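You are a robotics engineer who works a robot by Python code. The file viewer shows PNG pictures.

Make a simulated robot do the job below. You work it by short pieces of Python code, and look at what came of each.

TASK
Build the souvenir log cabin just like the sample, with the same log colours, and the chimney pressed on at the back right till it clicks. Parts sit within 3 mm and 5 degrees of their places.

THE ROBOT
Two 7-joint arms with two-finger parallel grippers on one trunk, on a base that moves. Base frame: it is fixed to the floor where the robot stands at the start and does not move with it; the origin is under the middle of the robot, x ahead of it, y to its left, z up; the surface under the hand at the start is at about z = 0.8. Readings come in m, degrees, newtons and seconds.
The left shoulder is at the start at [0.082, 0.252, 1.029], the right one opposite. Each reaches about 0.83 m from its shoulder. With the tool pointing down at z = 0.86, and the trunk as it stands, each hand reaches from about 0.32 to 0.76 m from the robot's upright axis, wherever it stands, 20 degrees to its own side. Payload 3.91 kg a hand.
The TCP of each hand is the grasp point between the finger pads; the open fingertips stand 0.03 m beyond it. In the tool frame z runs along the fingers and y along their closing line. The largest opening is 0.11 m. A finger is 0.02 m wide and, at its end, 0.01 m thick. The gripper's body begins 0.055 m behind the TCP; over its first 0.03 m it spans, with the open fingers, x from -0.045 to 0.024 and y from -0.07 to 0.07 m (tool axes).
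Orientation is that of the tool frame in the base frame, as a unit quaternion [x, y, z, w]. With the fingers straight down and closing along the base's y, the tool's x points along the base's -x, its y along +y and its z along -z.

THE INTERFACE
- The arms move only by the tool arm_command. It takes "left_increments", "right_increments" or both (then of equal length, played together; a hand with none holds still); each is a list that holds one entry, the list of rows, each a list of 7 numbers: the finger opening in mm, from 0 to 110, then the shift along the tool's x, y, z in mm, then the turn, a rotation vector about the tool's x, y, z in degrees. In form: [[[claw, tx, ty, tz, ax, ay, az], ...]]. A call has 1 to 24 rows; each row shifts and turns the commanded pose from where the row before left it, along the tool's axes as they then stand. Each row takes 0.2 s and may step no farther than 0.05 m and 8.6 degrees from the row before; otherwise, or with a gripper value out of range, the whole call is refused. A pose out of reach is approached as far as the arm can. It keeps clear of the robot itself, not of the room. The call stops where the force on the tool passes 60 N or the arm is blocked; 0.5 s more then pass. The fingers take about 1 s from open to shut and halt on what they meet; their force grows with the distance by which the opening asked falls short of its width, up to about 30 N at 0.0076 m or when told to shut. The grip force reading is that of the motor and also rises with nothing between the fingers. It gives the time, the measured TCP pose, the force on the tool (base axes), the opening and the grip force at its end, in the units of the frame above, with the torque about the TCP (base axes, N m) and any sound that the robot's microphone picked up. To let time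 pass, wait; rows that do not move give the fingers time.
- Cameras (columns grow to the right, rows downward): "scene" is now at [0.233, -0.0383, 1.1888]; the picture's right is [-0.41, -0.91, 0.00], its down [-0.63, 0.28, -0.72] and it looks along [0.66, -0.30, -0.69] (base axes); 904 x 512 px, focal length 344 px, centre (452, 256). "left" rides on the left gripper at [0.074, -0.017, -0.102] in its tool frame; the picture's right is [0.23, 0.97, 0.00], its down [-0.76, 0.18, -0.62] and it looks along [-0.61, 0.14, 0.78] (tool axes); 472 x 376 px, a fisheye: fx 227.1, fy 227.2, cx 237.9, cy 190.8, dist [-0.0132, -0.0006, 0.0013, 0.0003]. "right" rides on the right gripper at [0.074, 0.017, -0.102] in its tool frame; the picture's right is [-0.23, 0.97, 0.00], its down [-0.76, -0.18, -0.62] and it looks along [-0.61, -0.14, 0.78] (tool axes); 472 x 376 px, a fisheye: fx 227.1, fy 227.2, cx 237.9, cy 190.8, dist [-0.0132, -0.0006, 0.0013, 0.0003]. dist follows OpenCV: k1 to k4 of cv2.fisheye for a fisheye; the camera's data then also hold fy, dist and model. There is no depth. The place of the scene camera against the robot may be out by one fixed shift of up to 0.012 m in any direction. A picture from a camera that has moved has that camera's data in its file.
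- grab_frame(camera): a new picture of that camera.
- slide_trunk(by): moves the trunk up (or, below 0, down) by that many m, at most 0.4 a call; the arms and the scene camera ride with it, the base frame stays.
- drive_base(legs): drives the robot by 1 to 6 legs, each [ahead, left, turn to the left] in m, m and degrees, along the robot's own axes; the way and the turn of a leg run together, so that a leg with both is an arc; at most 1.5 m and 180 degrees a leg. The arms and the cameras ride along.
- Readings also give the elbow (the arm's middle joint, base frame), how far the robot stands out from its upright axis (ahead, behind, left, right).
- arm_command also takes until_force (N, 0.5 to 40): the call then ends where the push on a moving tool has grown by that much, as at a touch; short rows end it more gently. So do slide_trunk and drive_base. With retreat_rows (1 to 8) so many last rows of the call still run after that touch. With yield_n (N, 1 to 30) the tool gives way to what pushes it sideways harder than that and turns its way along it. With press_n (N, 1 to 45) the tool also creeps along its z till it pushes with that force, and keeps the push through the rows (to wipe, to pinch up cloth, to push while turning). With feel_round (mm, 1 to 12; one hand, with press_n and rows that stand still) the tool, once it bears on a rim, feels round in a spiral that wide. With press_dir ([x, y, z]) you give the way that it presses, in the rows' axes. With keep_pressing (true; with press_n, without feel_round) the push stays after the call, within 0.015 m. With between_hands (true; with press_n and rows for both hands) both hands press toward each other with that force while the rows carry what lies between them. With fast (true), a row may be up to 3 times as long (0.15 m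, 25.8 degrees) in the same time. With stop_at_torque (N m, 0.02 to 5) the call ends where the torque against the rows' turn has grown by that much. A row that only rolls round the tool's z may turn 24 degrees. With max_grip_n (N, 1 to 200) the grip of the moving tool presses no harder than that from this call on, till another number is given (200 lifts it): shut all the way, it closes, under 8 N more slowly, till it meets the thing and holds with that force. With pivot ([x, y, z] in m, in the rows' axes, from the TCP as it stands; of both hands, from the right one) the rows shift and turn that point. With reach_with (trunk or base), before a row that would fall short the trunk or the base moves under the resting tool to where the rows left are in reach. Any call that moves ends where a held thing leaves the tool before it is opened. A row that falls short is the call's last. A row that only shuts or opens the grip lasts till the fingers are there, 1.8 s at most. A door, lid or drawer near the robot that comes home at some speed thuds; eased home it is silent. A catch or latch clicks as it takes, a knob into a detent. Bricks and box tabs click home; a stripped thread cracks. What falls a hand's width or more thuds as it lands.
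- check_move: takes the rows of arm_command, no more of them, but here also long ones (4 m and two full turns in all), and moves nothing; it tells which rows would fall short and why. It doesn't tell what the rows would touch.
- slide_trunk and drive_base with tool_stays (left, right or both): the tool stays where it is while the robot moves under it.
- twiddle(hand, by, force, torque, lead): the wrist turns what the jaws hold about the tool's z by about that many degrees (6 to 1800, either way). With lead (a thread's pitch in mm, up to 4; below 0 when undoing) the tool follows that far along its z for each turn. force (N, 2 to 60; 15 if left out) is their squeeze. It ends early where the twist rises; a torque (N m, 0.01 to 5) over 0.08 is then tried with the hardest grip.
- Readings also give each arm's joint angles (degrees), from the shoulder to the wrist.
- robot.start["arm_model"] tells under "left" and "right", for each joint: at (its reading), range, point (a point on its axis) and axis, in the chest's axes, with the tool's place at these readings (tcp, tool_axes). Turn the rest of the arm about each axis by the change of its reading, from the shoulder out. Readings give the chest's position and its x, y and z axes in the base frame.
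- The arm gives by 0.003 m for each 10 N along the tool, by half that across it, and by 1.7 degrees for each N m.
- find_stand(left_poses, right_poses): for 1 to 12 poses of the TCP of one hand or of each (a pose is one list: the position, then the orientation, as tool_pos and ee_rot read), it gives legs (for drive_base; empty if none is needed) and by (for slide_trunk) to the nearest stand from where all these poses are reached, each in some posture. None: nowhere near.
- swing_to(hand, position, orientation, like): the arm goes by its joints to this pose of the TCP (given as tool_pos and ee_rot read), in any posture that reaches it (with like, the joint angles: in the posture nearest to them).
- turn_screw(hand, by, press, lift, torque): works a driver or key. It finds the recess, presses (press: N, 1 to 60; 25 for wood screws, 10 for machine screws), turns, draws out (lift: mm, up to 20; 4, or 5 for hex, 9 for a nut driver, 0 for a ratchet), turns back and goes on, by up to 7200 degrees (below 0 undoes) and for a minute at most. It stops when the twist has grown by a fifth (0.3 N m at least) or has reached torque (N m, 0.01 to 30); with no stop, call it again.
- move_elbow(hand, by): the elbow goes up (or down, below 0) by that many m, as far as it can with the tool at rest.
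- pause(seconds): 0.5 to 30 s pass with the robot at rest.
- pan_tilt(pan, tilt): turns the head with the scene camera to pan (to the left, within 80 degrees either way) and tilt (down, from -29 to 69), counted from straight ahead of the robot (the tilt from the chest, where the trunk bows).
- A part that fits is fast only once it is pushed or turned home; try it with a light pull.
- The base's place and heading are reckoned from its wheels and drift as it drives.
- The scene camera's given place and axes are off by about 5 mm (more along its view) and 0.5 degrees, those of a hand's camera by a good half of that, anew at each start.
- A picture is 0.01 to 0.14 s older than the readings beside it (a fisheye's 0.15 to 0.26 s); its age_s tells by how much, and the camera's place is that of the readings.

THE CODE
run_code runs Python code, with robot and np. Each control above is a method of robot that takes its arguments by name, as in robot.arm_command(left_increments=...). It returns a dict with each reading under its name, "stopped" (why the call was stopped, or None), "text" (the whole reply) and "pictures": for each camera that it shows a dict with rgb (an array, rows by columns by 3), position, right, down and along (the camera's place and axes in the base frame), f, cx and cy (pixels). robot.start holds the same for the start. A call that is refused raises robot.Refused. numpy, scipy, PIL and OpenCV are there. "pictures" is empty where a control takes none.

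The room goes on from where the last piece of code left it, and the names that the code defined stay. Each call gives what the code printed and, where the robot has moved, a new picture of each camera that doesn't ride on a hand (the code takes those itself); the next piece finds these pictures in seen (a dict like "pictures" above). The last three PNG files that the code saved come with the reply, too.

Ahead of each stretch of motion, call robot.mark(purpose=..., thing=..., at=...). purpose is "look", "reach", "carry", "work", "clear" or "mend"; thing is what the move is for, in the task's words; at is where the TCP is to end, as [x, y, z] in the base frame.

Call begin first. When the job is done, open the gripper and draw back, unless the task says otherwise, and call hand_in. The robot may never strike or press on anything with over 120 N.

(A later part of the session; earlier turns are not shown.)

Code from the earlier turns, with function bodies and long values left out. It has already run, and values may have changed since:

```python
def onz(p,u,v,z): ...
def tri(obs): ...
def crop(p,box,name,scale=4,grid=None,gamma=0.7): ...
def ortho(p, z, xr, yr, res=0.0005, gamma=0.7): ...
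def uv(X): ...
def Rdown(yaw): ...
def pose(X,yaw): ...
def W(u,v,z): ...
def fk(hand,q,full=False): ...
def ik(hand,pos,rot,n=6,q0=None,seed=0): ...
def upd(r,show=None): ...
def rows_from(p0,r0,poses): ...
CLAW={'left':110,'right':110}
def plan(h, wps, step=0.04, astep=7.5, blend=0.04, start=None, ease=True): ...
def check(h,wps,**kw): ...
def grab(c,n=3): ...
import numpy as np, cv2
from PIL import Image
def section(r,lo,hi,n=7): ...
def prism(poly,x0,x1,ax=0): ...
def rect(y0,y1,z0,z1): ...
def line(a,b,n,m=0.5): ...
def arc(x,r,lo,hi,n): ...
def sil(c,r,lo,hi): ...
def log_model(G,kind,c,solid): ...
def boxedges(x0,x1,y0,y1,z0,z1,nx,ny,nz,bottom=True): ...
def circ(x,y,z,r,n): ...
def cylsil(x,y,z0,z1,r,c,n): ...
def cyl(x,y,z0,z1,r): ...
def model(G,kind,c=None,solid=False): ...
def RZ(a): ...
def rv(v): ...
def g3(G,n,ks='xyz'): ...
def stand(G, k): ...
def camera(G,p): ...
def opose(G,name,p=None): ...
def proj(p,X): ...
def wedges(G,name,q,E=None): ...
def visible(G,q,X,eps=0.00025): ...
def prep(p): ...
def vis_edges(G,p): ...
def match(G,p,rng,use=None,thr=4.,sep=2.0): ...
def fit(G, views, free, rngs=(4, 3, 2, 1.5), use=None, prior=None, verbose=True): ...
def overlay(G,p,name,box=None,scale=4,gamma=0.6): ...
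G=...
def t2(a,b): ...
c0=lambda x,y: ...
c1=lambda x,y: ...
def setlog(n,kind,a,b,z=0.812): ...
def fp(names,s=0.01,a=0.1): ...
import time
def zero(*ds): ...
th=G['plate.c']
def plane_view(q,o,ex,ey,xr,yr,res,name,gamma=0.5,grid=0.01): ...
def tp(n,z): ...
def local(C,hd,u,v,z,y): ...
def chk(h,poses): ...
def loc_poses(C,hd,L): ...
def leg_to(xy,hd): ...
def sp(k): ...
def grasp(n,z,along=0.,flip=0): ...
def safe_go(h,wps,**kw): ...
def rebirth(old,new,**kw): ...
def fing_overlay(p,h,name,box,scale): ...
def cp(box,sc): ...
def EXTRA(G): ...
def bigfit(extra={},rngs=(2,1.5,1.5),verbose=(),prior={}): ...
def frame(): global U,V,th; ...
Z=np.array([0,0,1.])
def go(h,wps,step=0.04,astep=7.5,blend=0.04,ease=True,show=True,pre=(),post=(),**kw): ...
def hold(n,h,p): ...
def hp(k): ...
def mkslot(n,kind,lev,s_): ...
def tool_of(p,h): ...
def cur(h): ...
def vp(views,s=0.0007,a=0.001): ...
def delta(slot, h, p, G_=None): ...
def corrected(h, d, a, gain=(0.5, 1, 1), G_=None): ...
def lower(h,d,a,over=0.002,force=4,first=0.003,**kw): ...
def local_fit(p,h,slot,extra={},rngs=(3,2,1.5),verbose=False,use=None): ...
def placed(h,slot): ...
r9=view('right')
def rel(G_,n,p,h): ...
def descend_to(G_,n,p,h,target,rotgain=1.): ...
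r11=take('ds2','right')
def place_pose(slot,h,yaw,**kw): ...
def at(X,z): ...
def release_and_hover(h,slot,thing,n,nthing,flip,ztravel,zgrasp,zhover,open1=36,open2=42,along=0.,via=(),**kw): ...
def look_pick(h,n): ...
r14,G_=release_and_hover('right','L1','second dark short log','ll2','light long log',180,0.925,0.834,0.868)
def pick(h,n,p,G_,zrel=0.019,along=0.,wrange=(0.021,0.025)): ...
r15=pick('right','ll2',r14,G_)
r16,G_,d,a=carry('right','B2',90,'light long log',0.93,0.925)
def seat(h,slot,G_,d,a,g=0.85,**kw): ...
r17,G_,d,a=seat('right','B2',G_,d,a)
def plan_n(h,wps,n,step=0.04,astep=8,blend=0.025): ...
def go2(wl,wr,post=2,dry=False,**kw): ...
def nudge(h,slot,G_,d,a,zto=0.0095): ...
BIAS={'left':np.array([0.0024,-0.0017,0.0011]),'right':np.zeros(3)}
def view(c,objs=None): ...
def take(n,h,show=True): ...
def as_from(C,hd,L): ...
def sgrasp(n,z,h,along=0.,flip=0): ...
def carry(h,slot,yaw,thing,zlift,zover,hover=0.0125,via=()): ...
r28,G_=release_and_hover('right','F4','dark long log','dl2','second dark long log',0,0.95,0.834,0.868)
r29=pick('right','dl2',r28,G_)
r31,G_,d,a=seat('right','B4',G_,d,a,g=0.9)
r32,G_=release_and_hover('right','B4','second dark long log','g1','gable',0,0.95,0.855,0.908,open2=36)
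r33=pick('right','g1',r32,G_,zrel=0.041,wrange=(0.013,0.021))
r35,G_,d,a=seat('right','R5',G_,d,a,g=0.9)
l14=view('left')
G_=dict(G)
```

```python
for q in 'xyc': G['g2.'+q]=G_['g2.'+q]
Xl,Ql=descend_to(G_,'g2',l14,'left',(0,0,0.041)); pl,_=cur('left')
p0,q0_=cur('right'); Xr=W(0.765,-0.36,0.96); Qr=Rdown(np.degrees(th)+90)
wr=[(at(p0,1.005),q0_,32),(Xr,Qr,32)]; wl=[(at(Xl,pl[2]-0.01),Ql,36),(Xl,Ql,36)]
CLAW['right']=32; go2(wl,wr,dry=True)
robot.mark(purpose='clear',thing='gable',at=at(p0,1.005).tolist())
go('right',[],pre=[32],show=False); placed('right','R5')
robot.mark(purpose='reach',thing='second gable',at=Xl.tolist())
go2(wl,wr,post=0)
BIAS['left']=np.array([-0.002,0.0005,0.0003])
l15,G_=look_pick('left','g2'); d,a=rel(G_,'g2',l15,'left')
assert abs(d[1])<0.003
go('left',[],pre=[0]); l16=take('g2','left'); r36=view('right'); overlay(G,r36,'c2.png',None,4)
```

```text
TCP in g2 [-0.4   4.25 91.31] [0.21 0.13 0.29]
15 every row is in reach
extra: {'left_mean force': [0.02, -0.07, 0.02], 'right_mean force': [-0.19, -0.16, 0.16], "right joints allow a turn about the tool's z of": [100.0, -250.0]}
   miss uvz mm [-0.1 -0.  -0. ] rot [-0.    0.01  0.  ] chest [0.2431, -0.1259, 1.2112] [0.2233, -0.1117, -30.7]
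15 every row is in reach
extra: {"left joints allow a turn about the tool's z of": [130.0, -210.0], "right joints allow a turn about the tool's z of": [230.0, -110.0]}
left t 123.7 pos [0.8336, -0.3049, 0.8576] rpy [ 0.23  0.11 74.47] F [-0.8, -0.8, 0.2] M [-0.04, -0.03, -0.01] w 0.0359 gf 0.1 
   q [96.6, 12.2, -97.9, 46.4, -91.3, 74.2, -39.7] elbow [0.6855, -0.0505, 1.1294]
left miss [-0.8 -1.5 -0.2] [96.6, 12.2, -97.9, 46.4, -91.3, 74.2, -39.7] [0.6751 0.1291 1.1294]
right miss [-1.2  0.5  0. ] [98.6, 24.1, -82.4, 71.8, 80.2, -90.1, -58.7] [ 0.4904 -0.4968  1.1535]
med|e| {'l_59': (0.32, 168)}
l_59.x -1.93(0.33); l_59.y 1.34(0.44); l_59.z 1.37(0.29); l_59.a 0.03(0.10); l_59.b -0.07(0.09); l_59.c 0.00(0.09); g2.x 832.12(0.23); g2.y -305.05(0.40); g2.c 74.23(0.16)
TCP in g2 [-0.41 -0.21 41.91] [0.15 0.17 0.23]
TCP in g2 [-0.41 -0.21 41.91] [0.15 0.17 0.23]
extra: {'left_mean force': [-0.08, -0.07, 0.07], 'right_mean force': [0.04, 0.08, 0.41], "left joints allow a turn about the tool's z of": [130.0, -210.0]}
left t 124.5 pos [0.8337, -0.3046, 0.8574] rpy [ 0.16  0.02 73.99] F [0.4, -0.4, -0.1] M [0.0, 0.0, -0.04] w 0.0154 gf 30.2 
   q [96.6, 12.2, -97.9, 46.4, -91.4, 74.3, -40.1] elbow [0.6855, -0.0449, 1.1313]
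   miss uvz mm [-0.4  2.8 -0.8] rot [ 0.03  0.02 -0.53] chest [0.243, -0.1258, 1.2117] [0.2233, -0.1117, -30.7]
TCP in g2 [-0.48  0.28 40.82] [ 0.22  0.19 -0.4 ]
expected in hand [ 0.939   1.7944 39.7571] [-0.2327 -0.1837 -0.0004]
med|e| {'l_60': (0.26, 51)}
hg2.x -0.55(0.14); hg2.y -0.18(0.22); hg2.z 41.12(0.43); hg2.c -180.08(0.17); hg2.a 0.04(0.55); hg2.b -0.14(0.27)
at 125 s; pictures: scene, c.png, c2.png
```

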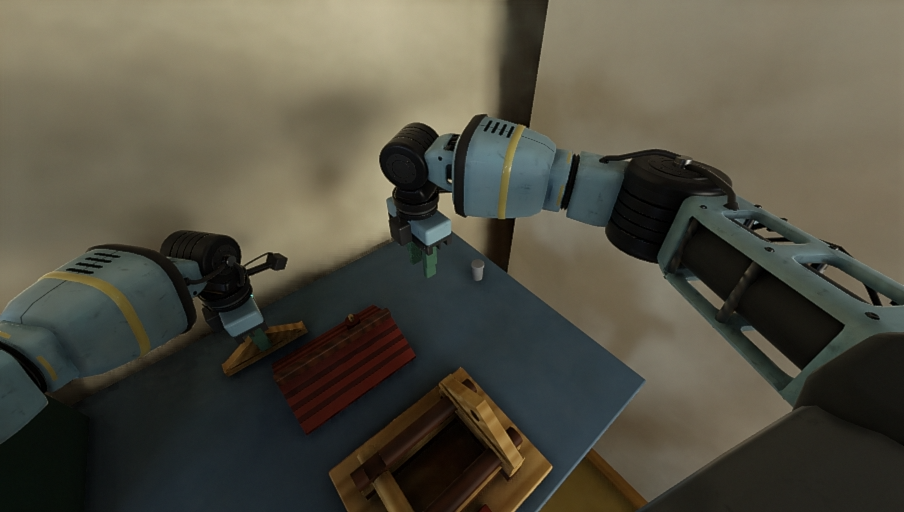

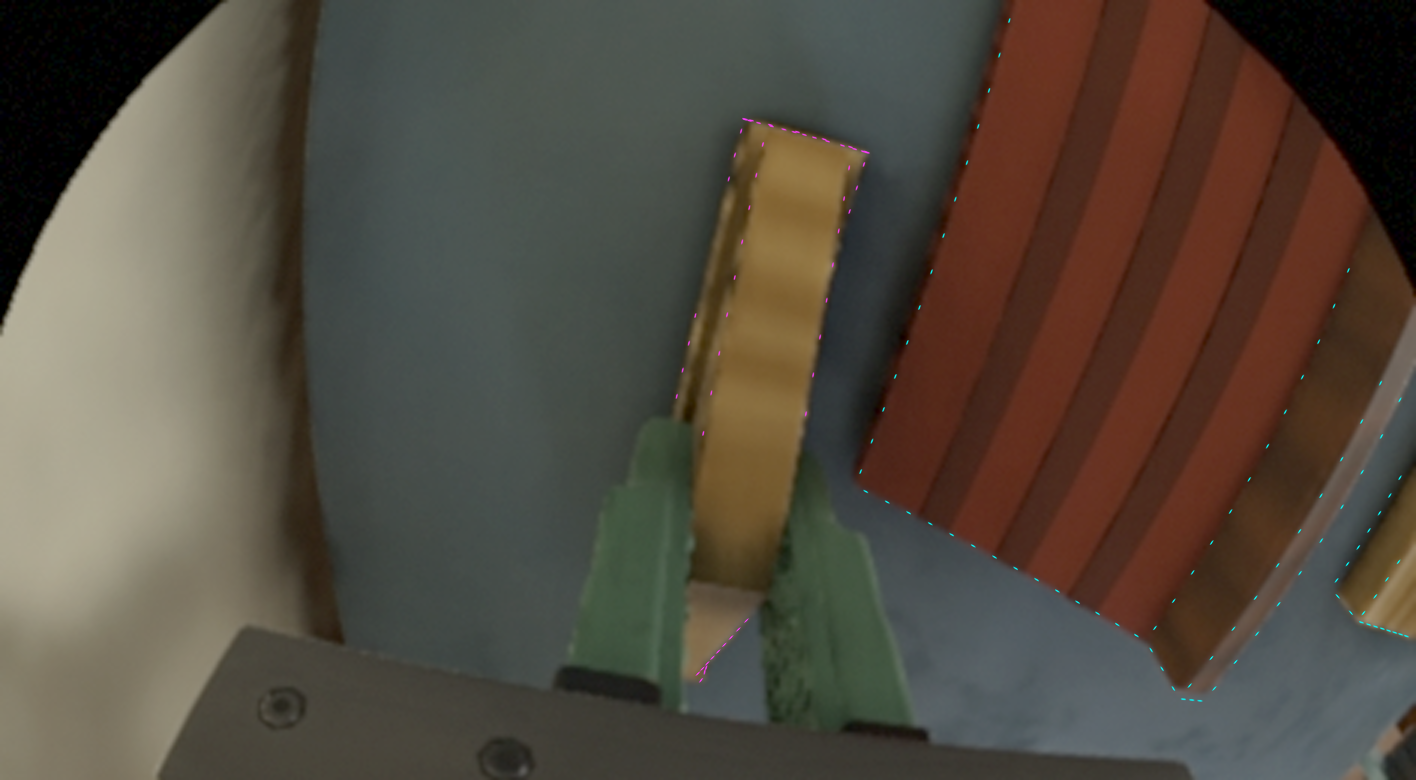

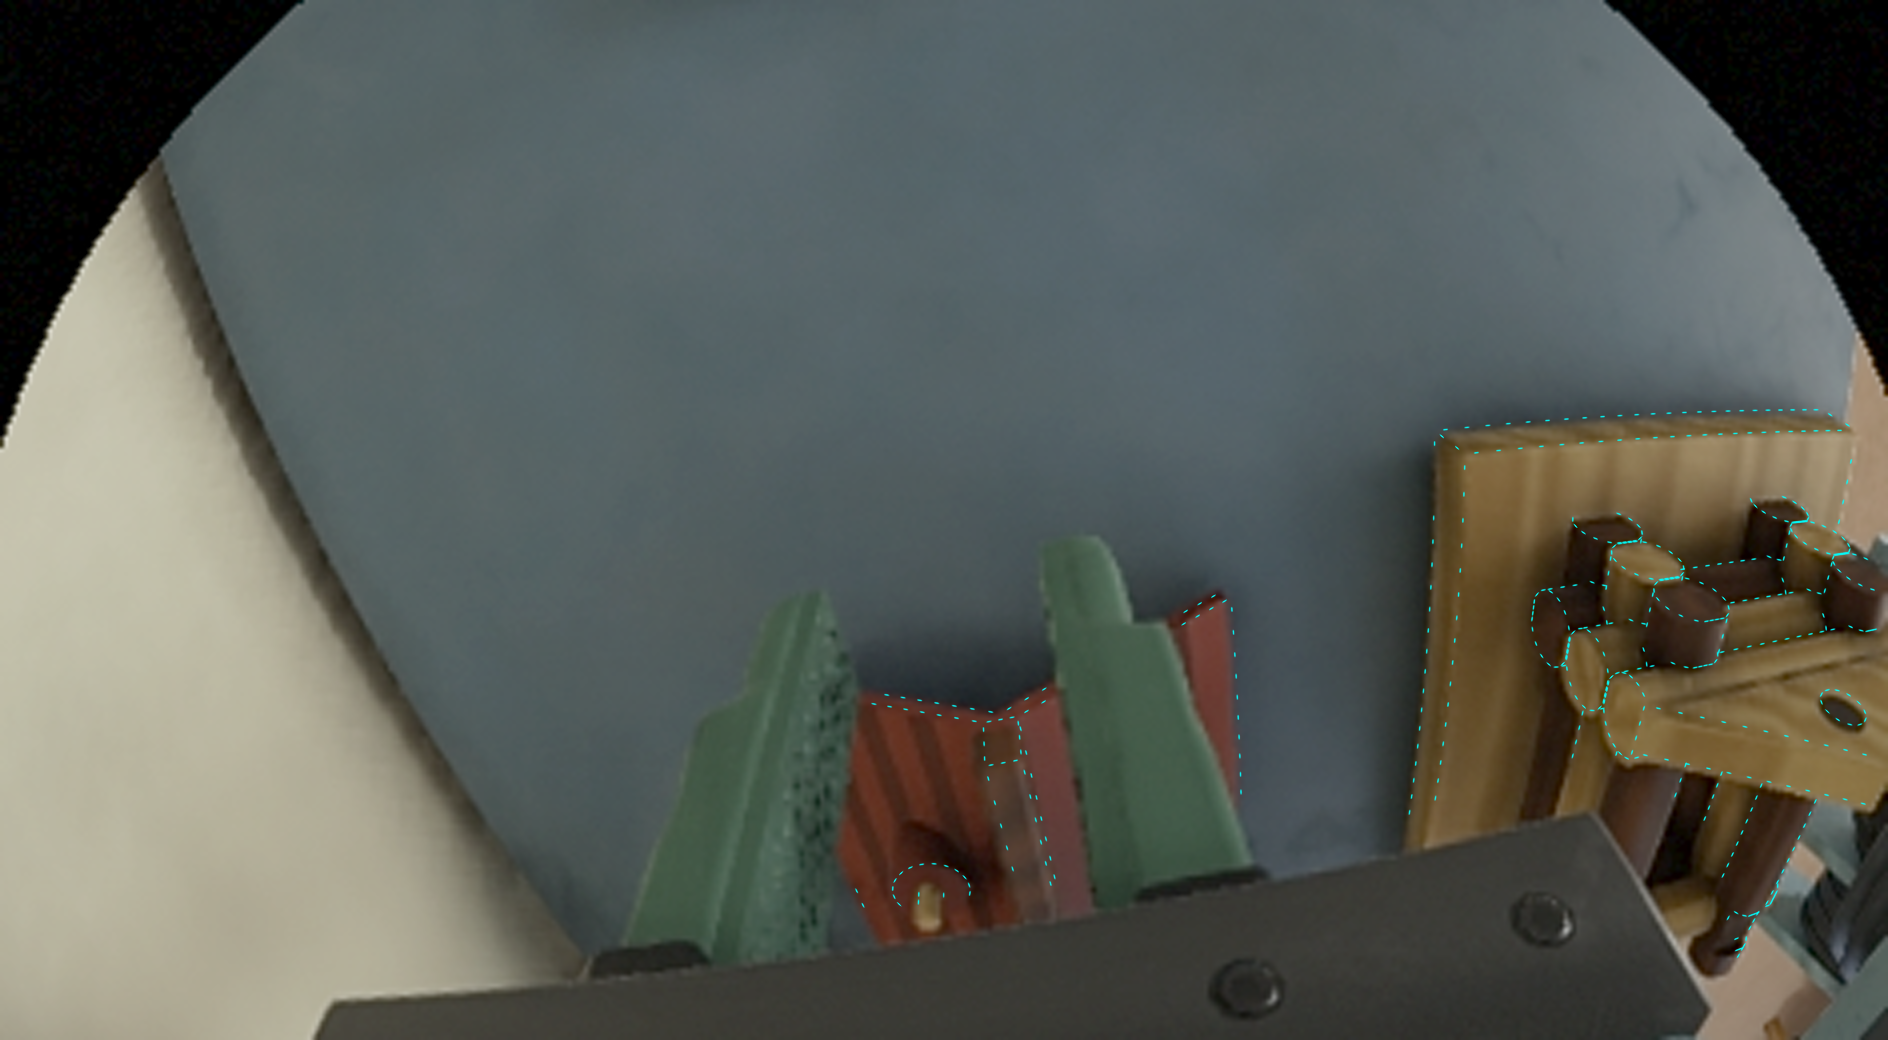

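```python
BIAS['left']=np.array([0.0008,-0.0008,0.0005])
l17,G_,d,a=carry('left','L5',0,'second gable',0.975,0.975,hover=0.0135)
```

```text
[ 0.5164 -0.1314  0.932 ] turn [ -0.  -0. -89.]
17 rows: every row is in reach
extra: {'left_mean force': [-0.08, 0.19, -0.94], 'right_mean force': [0.23, -0.01, -0.03], "left joints allow a turn about the tool's z of": [120.0, -230.0]}
left t 128.6 pos [0.4654, -0.2626, 0.9466] rpy [  0.14  -0.21 -14.59] F [1.1, -0.6, -1.0] M [0.0, 0.02, -0.02] w 0.0154 gf 29.6 
   q [106.0, 10.8, -100.8, 122.6, -98.5, 82.3, -51.2] elbow [0.6864, -0.0567, 1.1828]
   miss uvz mm [ 0.6 -2.3 -0.4] rot [ 0.24 -0.28  0.43] chest [0.243, -0.1258, 1.2116] [0.2233, -0.1117, -30.7]
view off [-0.69 -2.47  1.73] [ 0.13 -0.16  0.3 ] in hand [-0.71 -0.21 41.23] [   0.04   -0.13 -180.08]
l_62 part-slot uvz mm [ 0.18 -3.42 14.39] rot uvz deg [ 0.45 -0.4   0.73]
at 129 s; pictures: scene, c2.png
```

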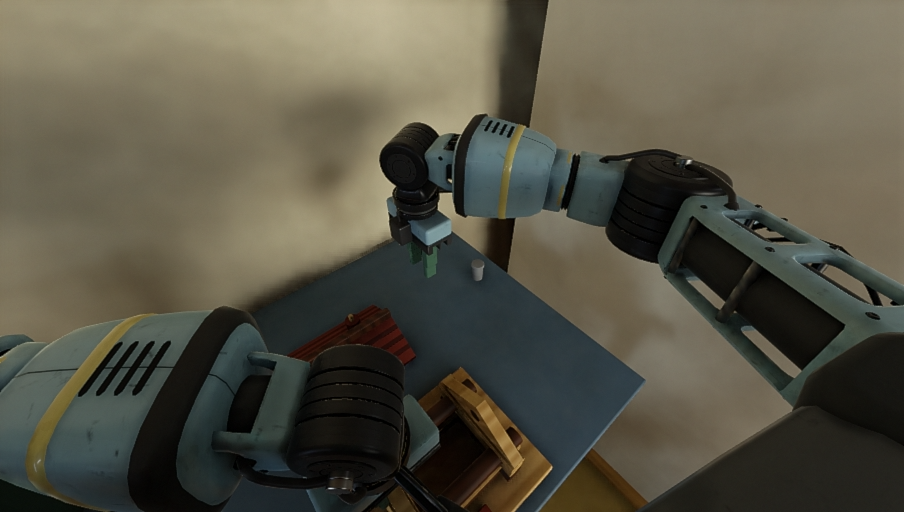

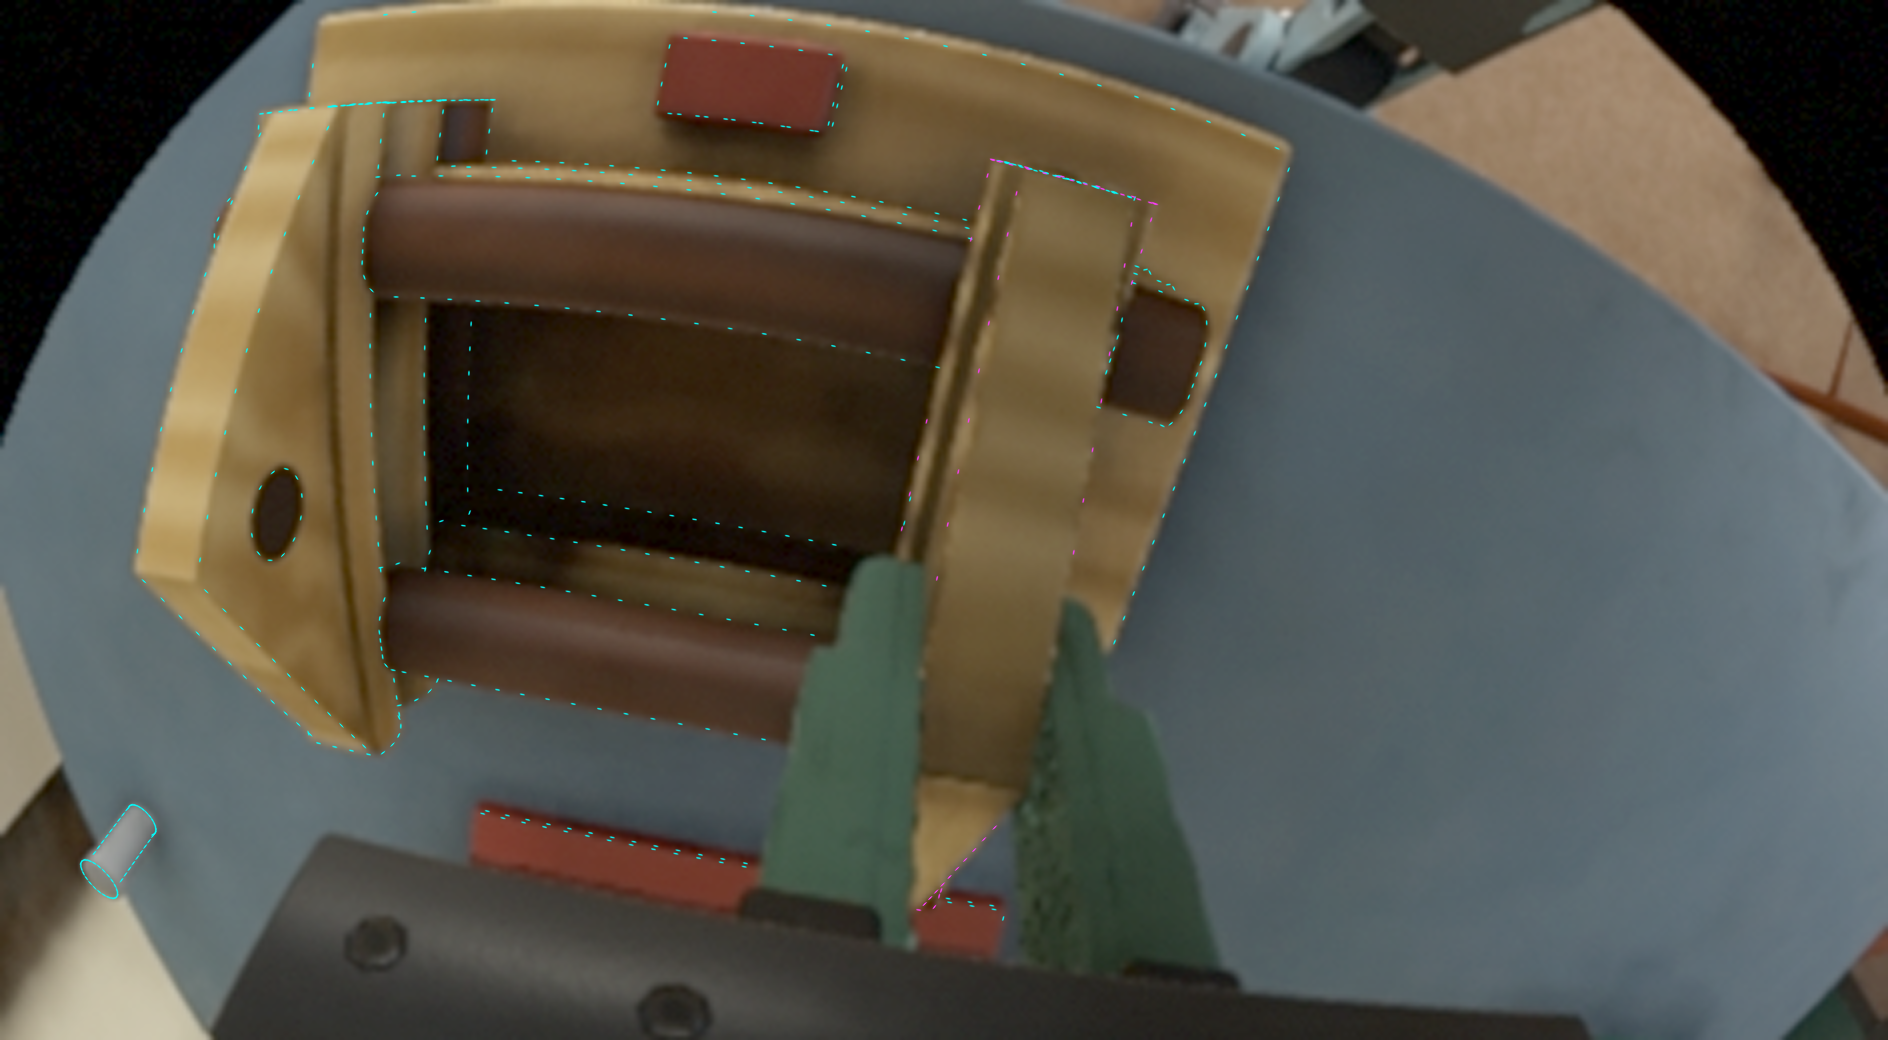

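```python
l18,G_,d,a=seat('left','L5',G_,d,a,g=0.9)
```

```text
STOPPED: stopped in row 7 (left hand): the force on the tool changed by as much as was asked; the commanded pose now lies on the row's line, as far along as the tool got
extra: {"left joints allow a turn about the tool's z of": [120.0, -230.0], 'stopped in row 7 (left hand)': "the force on the tool changed by as much as was asked; the commanded pose now lies on the row's line, as far along as the tool got"}
left t 130.4 pos [0.4649, -0.2616, 0.9326] rpy [ -0.13   0.1  -15.06] F [0.5, -0.1, 0.8] M [0.02, 0.01, 0.0] w 0.0154 gf 29.6 
   q [104.6, 11.5, -102.2, 122.8, -100.6, 81.2, -51.8] elbow [0.6902, -0.0556, 1.1737]
   miss uvz mm [ 0.4 -0.6  2.7] rot [-0.19  0.02  0.08] chest [0.243, -0.1257, 1.2115] [0.2233, -0.1117, -30.7]
view off [-1.08 -1.6   2.23] [ 0.08 -0.18  0.25] in hand [-0.65 -0.37 41.17] [   0.04   -0.14 -180.05]
l_63 part-slot uvz mm [-0.12 -0.7   1.28] rot uvz deg [ 0.06 -0.14  0.27]
at 130 s; pictures: scene, c2.png
```

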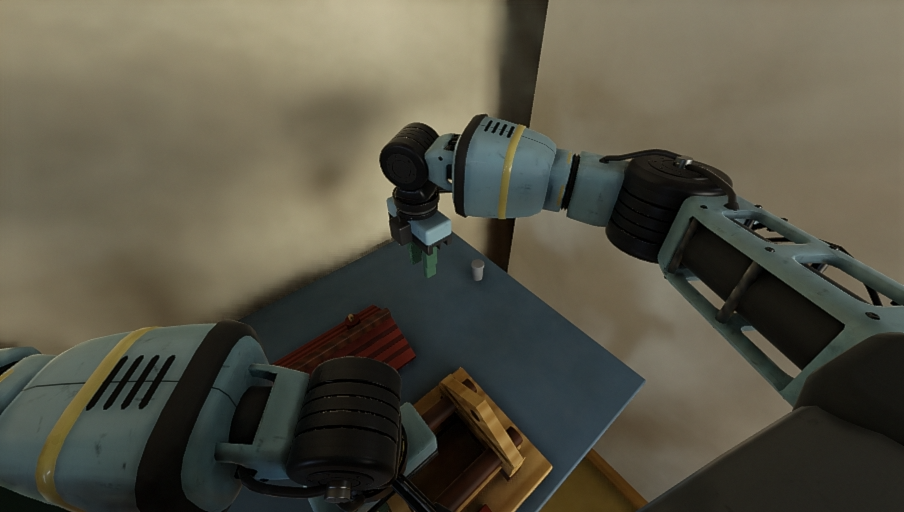

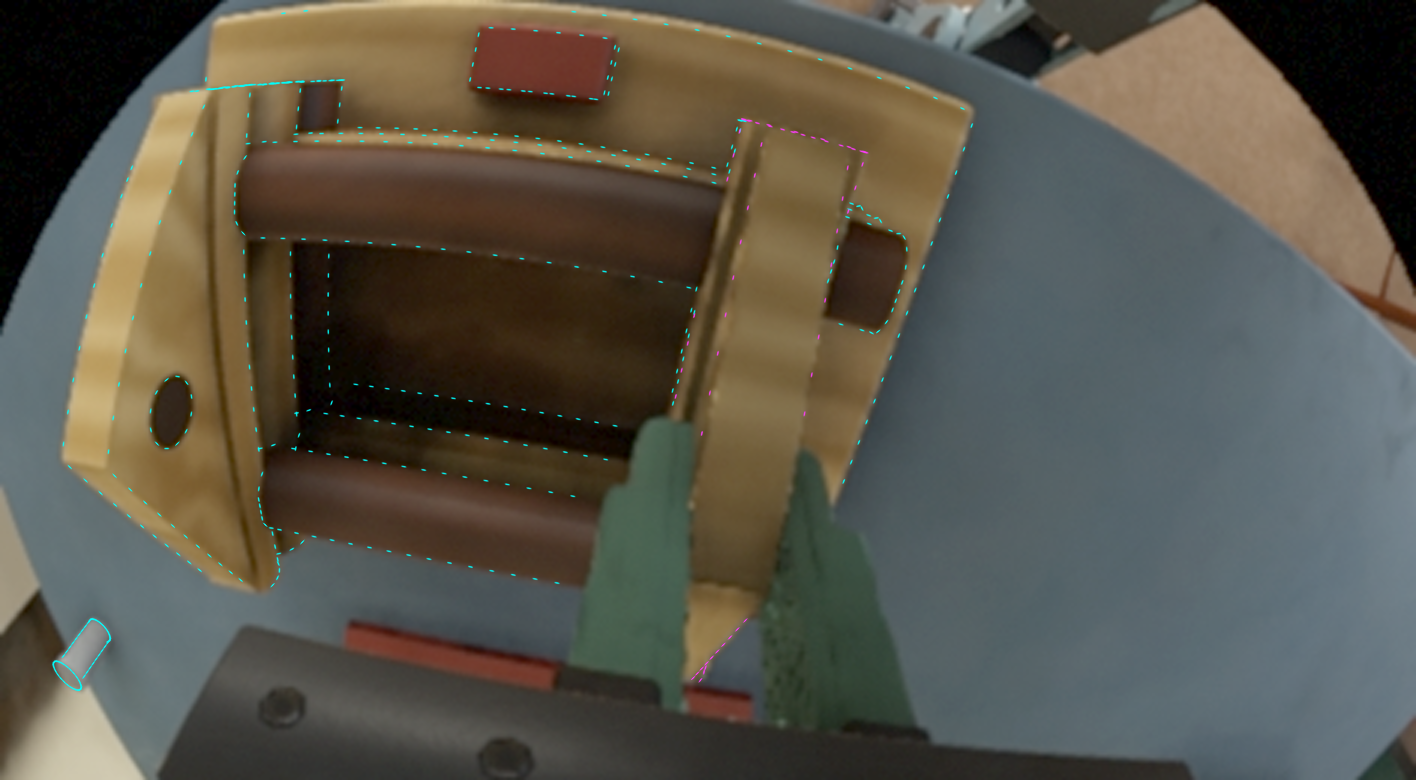

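```python
p0,q0_=cur('left'); Xr,Qr=sgrasp('roof',0.8855,'right'); Xl=W(0.605,0.08,1.005)
print(np.degrees((Qr*cur('right')[1].inv()).as_rotvec()))
wl=[(at(p0,1.005),q0_,32),(Xl,q0_,32)]; wr=[(at(Xr,0.945),Qr,32),(at(Xr,0.915),Qr,32)]
CLAW['left']=32; go2(wl,wr,dry=True)
robot.mark(purpose='clear',thing='second gable',at=Xl.tolist())
go('left',[],pre=[32],show=False); placed('left','L5')
robot.mark(purpose='reach',thing='roof',at=Xr.tolist())
go2(wl,wr)
r37,G_=look_pick('right','roof'); l19=view('left'); s12=view('scene'); overlay(G,l19,'c.png',None,4)
```

```text
[-0.0019  0.2301 -0.0667]
9 every row is in reach
extra: {'left_mean force': [-0.02, -0.15, 0.27], 'right_mean force': [0.04, -0.14, 0.01], "left joints allow a turn about the tool's z of": [120.0, -230.0]}
   miss uvz mm [ 0.1  0.  -0. ] rot [-0.    0.    0.01] chest [0.243, -0.1258, 1.2116] [0.2233, -0.1117, -30.7]
9 every row is in reach
extra: {'left_mean force': [0.64, 0.02, 0.36], 'right_mean force': [-0.24, 0.11, 0.18], "left joints allow a turn about the tool's z of": [90.0, -250.0], "right joints allow a turn about the tool's z of": [220.0, -120.0]}
left t 133.3 pos [0.6034, -0.0784, 1.0047] rpy [ -0.24   0.08 -15.06] F [-0.4, -0.2, 0.7] M [0.01, -0.03, 0.02] w 0.0323 gf 0.2 
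   q [111.5, 59.8, -95.4, 141.2, -91.4, 86.8, -83.0] elbow [0.6899, 0.2172, 1.2118]
left miss [-0.8  0.8 -0.8] [111.5, 59.8, -95.4, 141.2, -91.4, 86.8, -83.0] [0.6099 0.3887 1.2118]
right miss [-1.5 -0.9 -1.5] [94.4, 2.2, -85.3, 63.7, 75.3, -87.3, -44.2] [ 0.5339 -0.3764  1.1234]
med|e| {'r_64': (0.39, 312)}
r_64.x 1.63(0.52); r_64.y -2.01(0.58); r_64.z 1.23(0.35); r_64.a 0.04(0.09); r_64.b -0.01(0.09); r_64.c 0.02(0.10); roof.x 699.31(0.36); roof.y -371.85(0.56); roof.c 74.78(0.16)
TCP in roof [ -1.51   2.18 110.54] [-0.1  -0.08  0.15]
at 133 s; pictures: scene, c2.png, c.png
```

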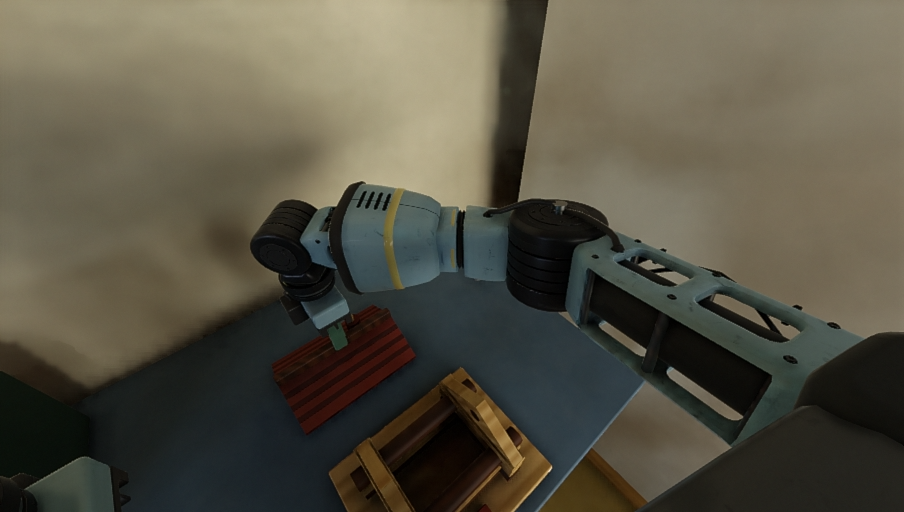

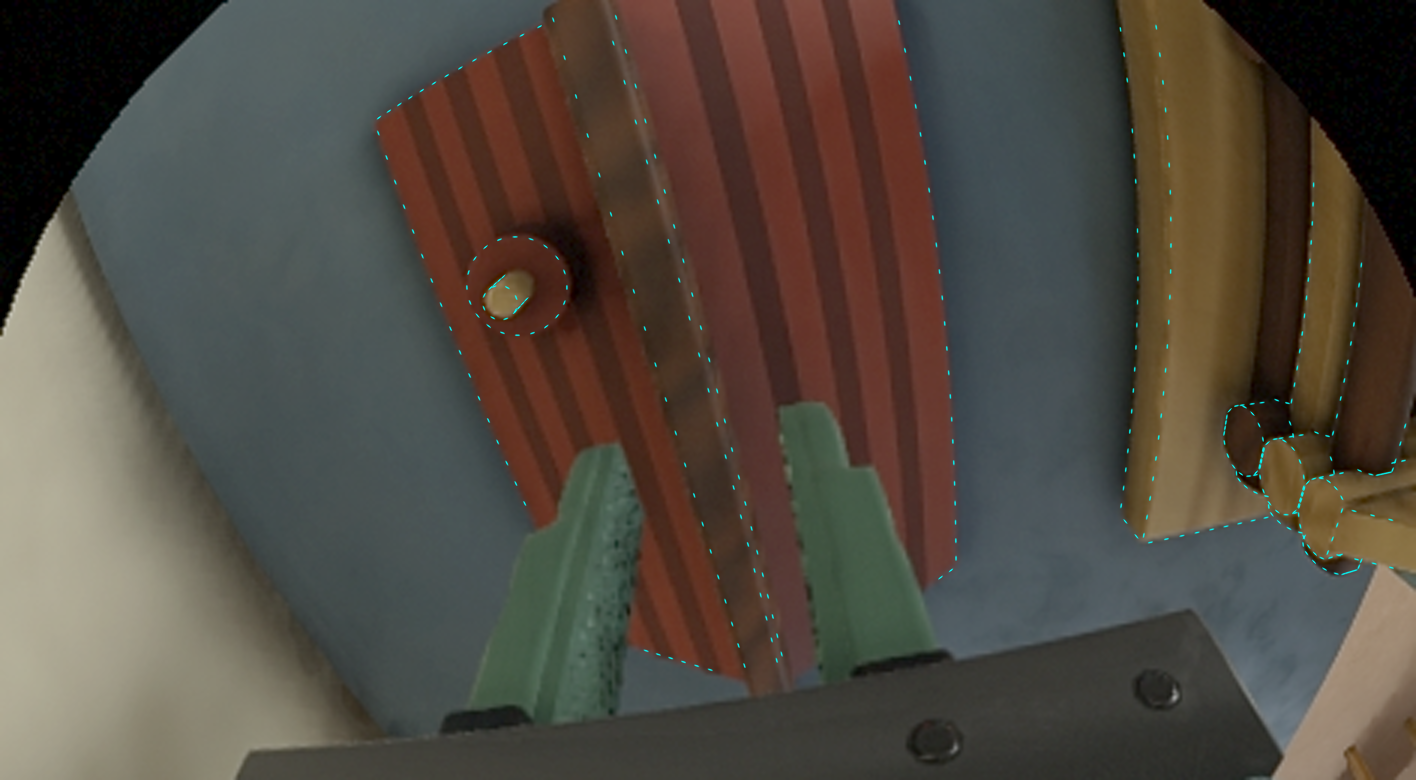

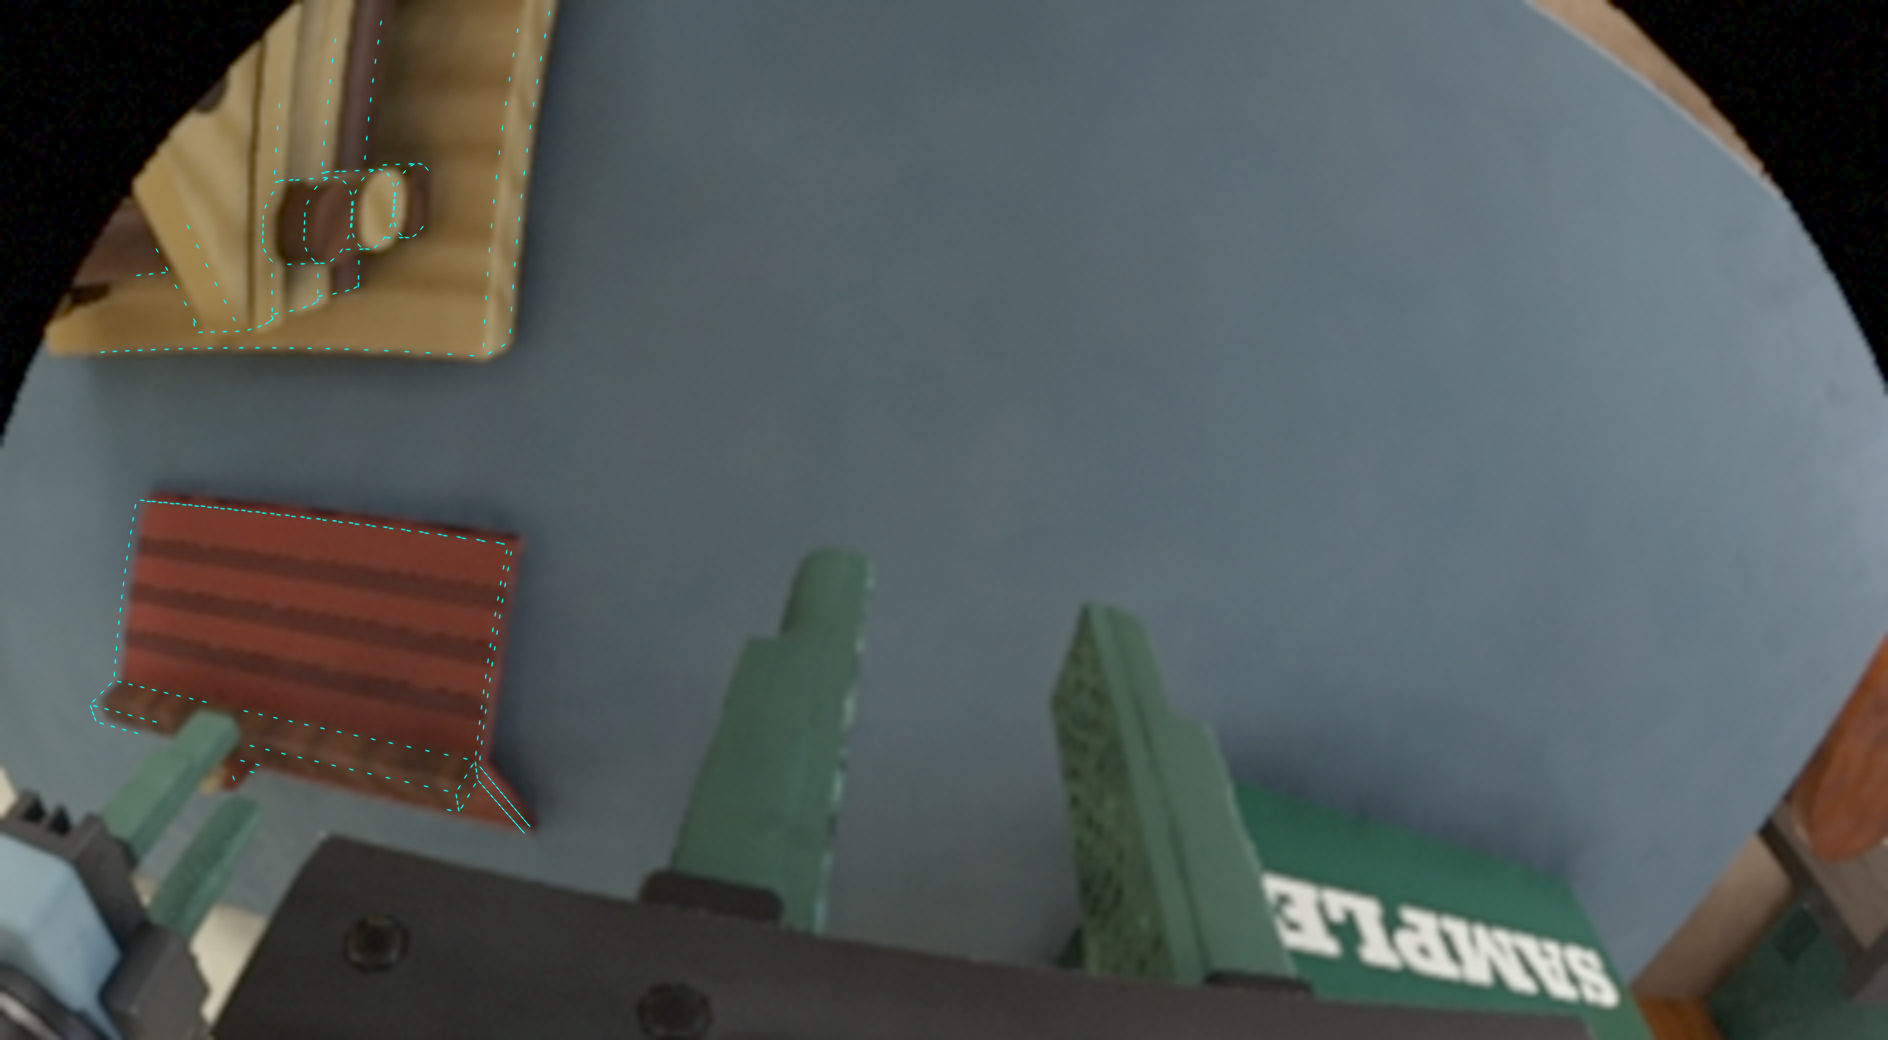

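```python
CV=[r9,r11,r14,r15,r16,r17,r28,r29,r31,r32,r33,r36,r37,l14,l16,l19]
for p in CV: fit(G,[p],vp([p],0.003,0.002),rngs=(4,3,2),verbose=False)
G.update(cr=0.012,cR=0.014,ch=0.045,ch2=0.039,qr=0.0042,rhb=0.0055,rt=0.006,re=0.078,rze=0.006)
G['chim.x']+=0.001; G['chim.y']-=0.001
RS=['rL','re','rze','rza','rt','rhb','rzb','px','py','pz','pr','qz','qr','cr','ch','cR']
t=time.time()
fit(G,CV,{**vp(CV,0.002,0.002),**fp(['roof','chim'],0.003,0.01),**{q:0.002 for q in RS}},rngs=(4,3,3,2,2,1.5),verbose=RS+['roof','chim']); print(time.time()-t)
def mosaic(G,items,name,scale=8,size=70,cols=3):
    tiles=[]
    for p,X in items:
        u=proj(camera(G,p),X)[0]; H,Wd=p['rgb'].shape[:2]; x0=int(np.clip(u[0]-size/2,0,Wd-size)); y0=int(np.clip(u[1]-size/2,0,H-size))
        overlay(G,p,'/tmp/_t.bmp',(x0,y0,x0+size,y0+size),scale); tiles.append(np.array(Image.open('/tmp/_t.bmp')))
    while len(tiles)%cols: tiles.append(tiles[0]*0)
    Image.fromarray(np.vstack([np.hstack(tiles[i:i+cols]) for i in range(0,len(tiles),cols)])).save(name)
Mr,tr_=opose(G,'roof'); peg=tr_+Mr@[G['px'],G['py'],G['pz']]
mosaic(G,[(p,peg) for p in(r9,r11,r28,r32,r37,r36)],'c.png',10,60)
mosaic(G,[(p,opose(G,'chim')[1]+Z*0.025) for p in(r9,r14,r15,r28,r29)],'c2.png',7,84)
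overlay(G,r29,'c3.png',(290,0,472,230),5)
```

```text
med|e| {'r_16': (0.26, 631), 'r_18': (0.27, 484), 'r_21': (0.24, 579), 'r_22': (0.25, 365), 'r_23': (0.39, 442), 'r_24': (0.31, 415), 'r_49': (0.24, 299), 'r_51': (0.24, 220), 'r_53': (0.33, 456), 'r_54': (0.31, 527), 'r_55': (0.31, 298), 'r_61': (0.31, 426), 'r_64': (0.26, 306), 'l_58': (0.24, 239), 'l_60': (0.22, 115), 'l_65': (0.38, 302)}
roof.x 697.74(0.08); roof.y -370.47(0.12); roof.c 74.88(0.04); chim.x 611.45(0.17); chim.y -685.95(0.16); rL 104.50(0.11); re 76.65(0.08); rze 7.06(0.14); rza 54.79(0.19); rt 6.06(0.15); rhb 5.16(0.07); rzb 69.87(0.12); px -44.67(0.16); py -33.82(0.12); pz 53.85(0.19); pr 12.97(0.12); qz 66.44(0.21); qr 4.02(0.08); cr 12.15(0.09); ch 42.68(0.21); cR 13.55(0.10)
11.882019758224487
at 133 s; pictures: c.png, c2.png, c3.png
```

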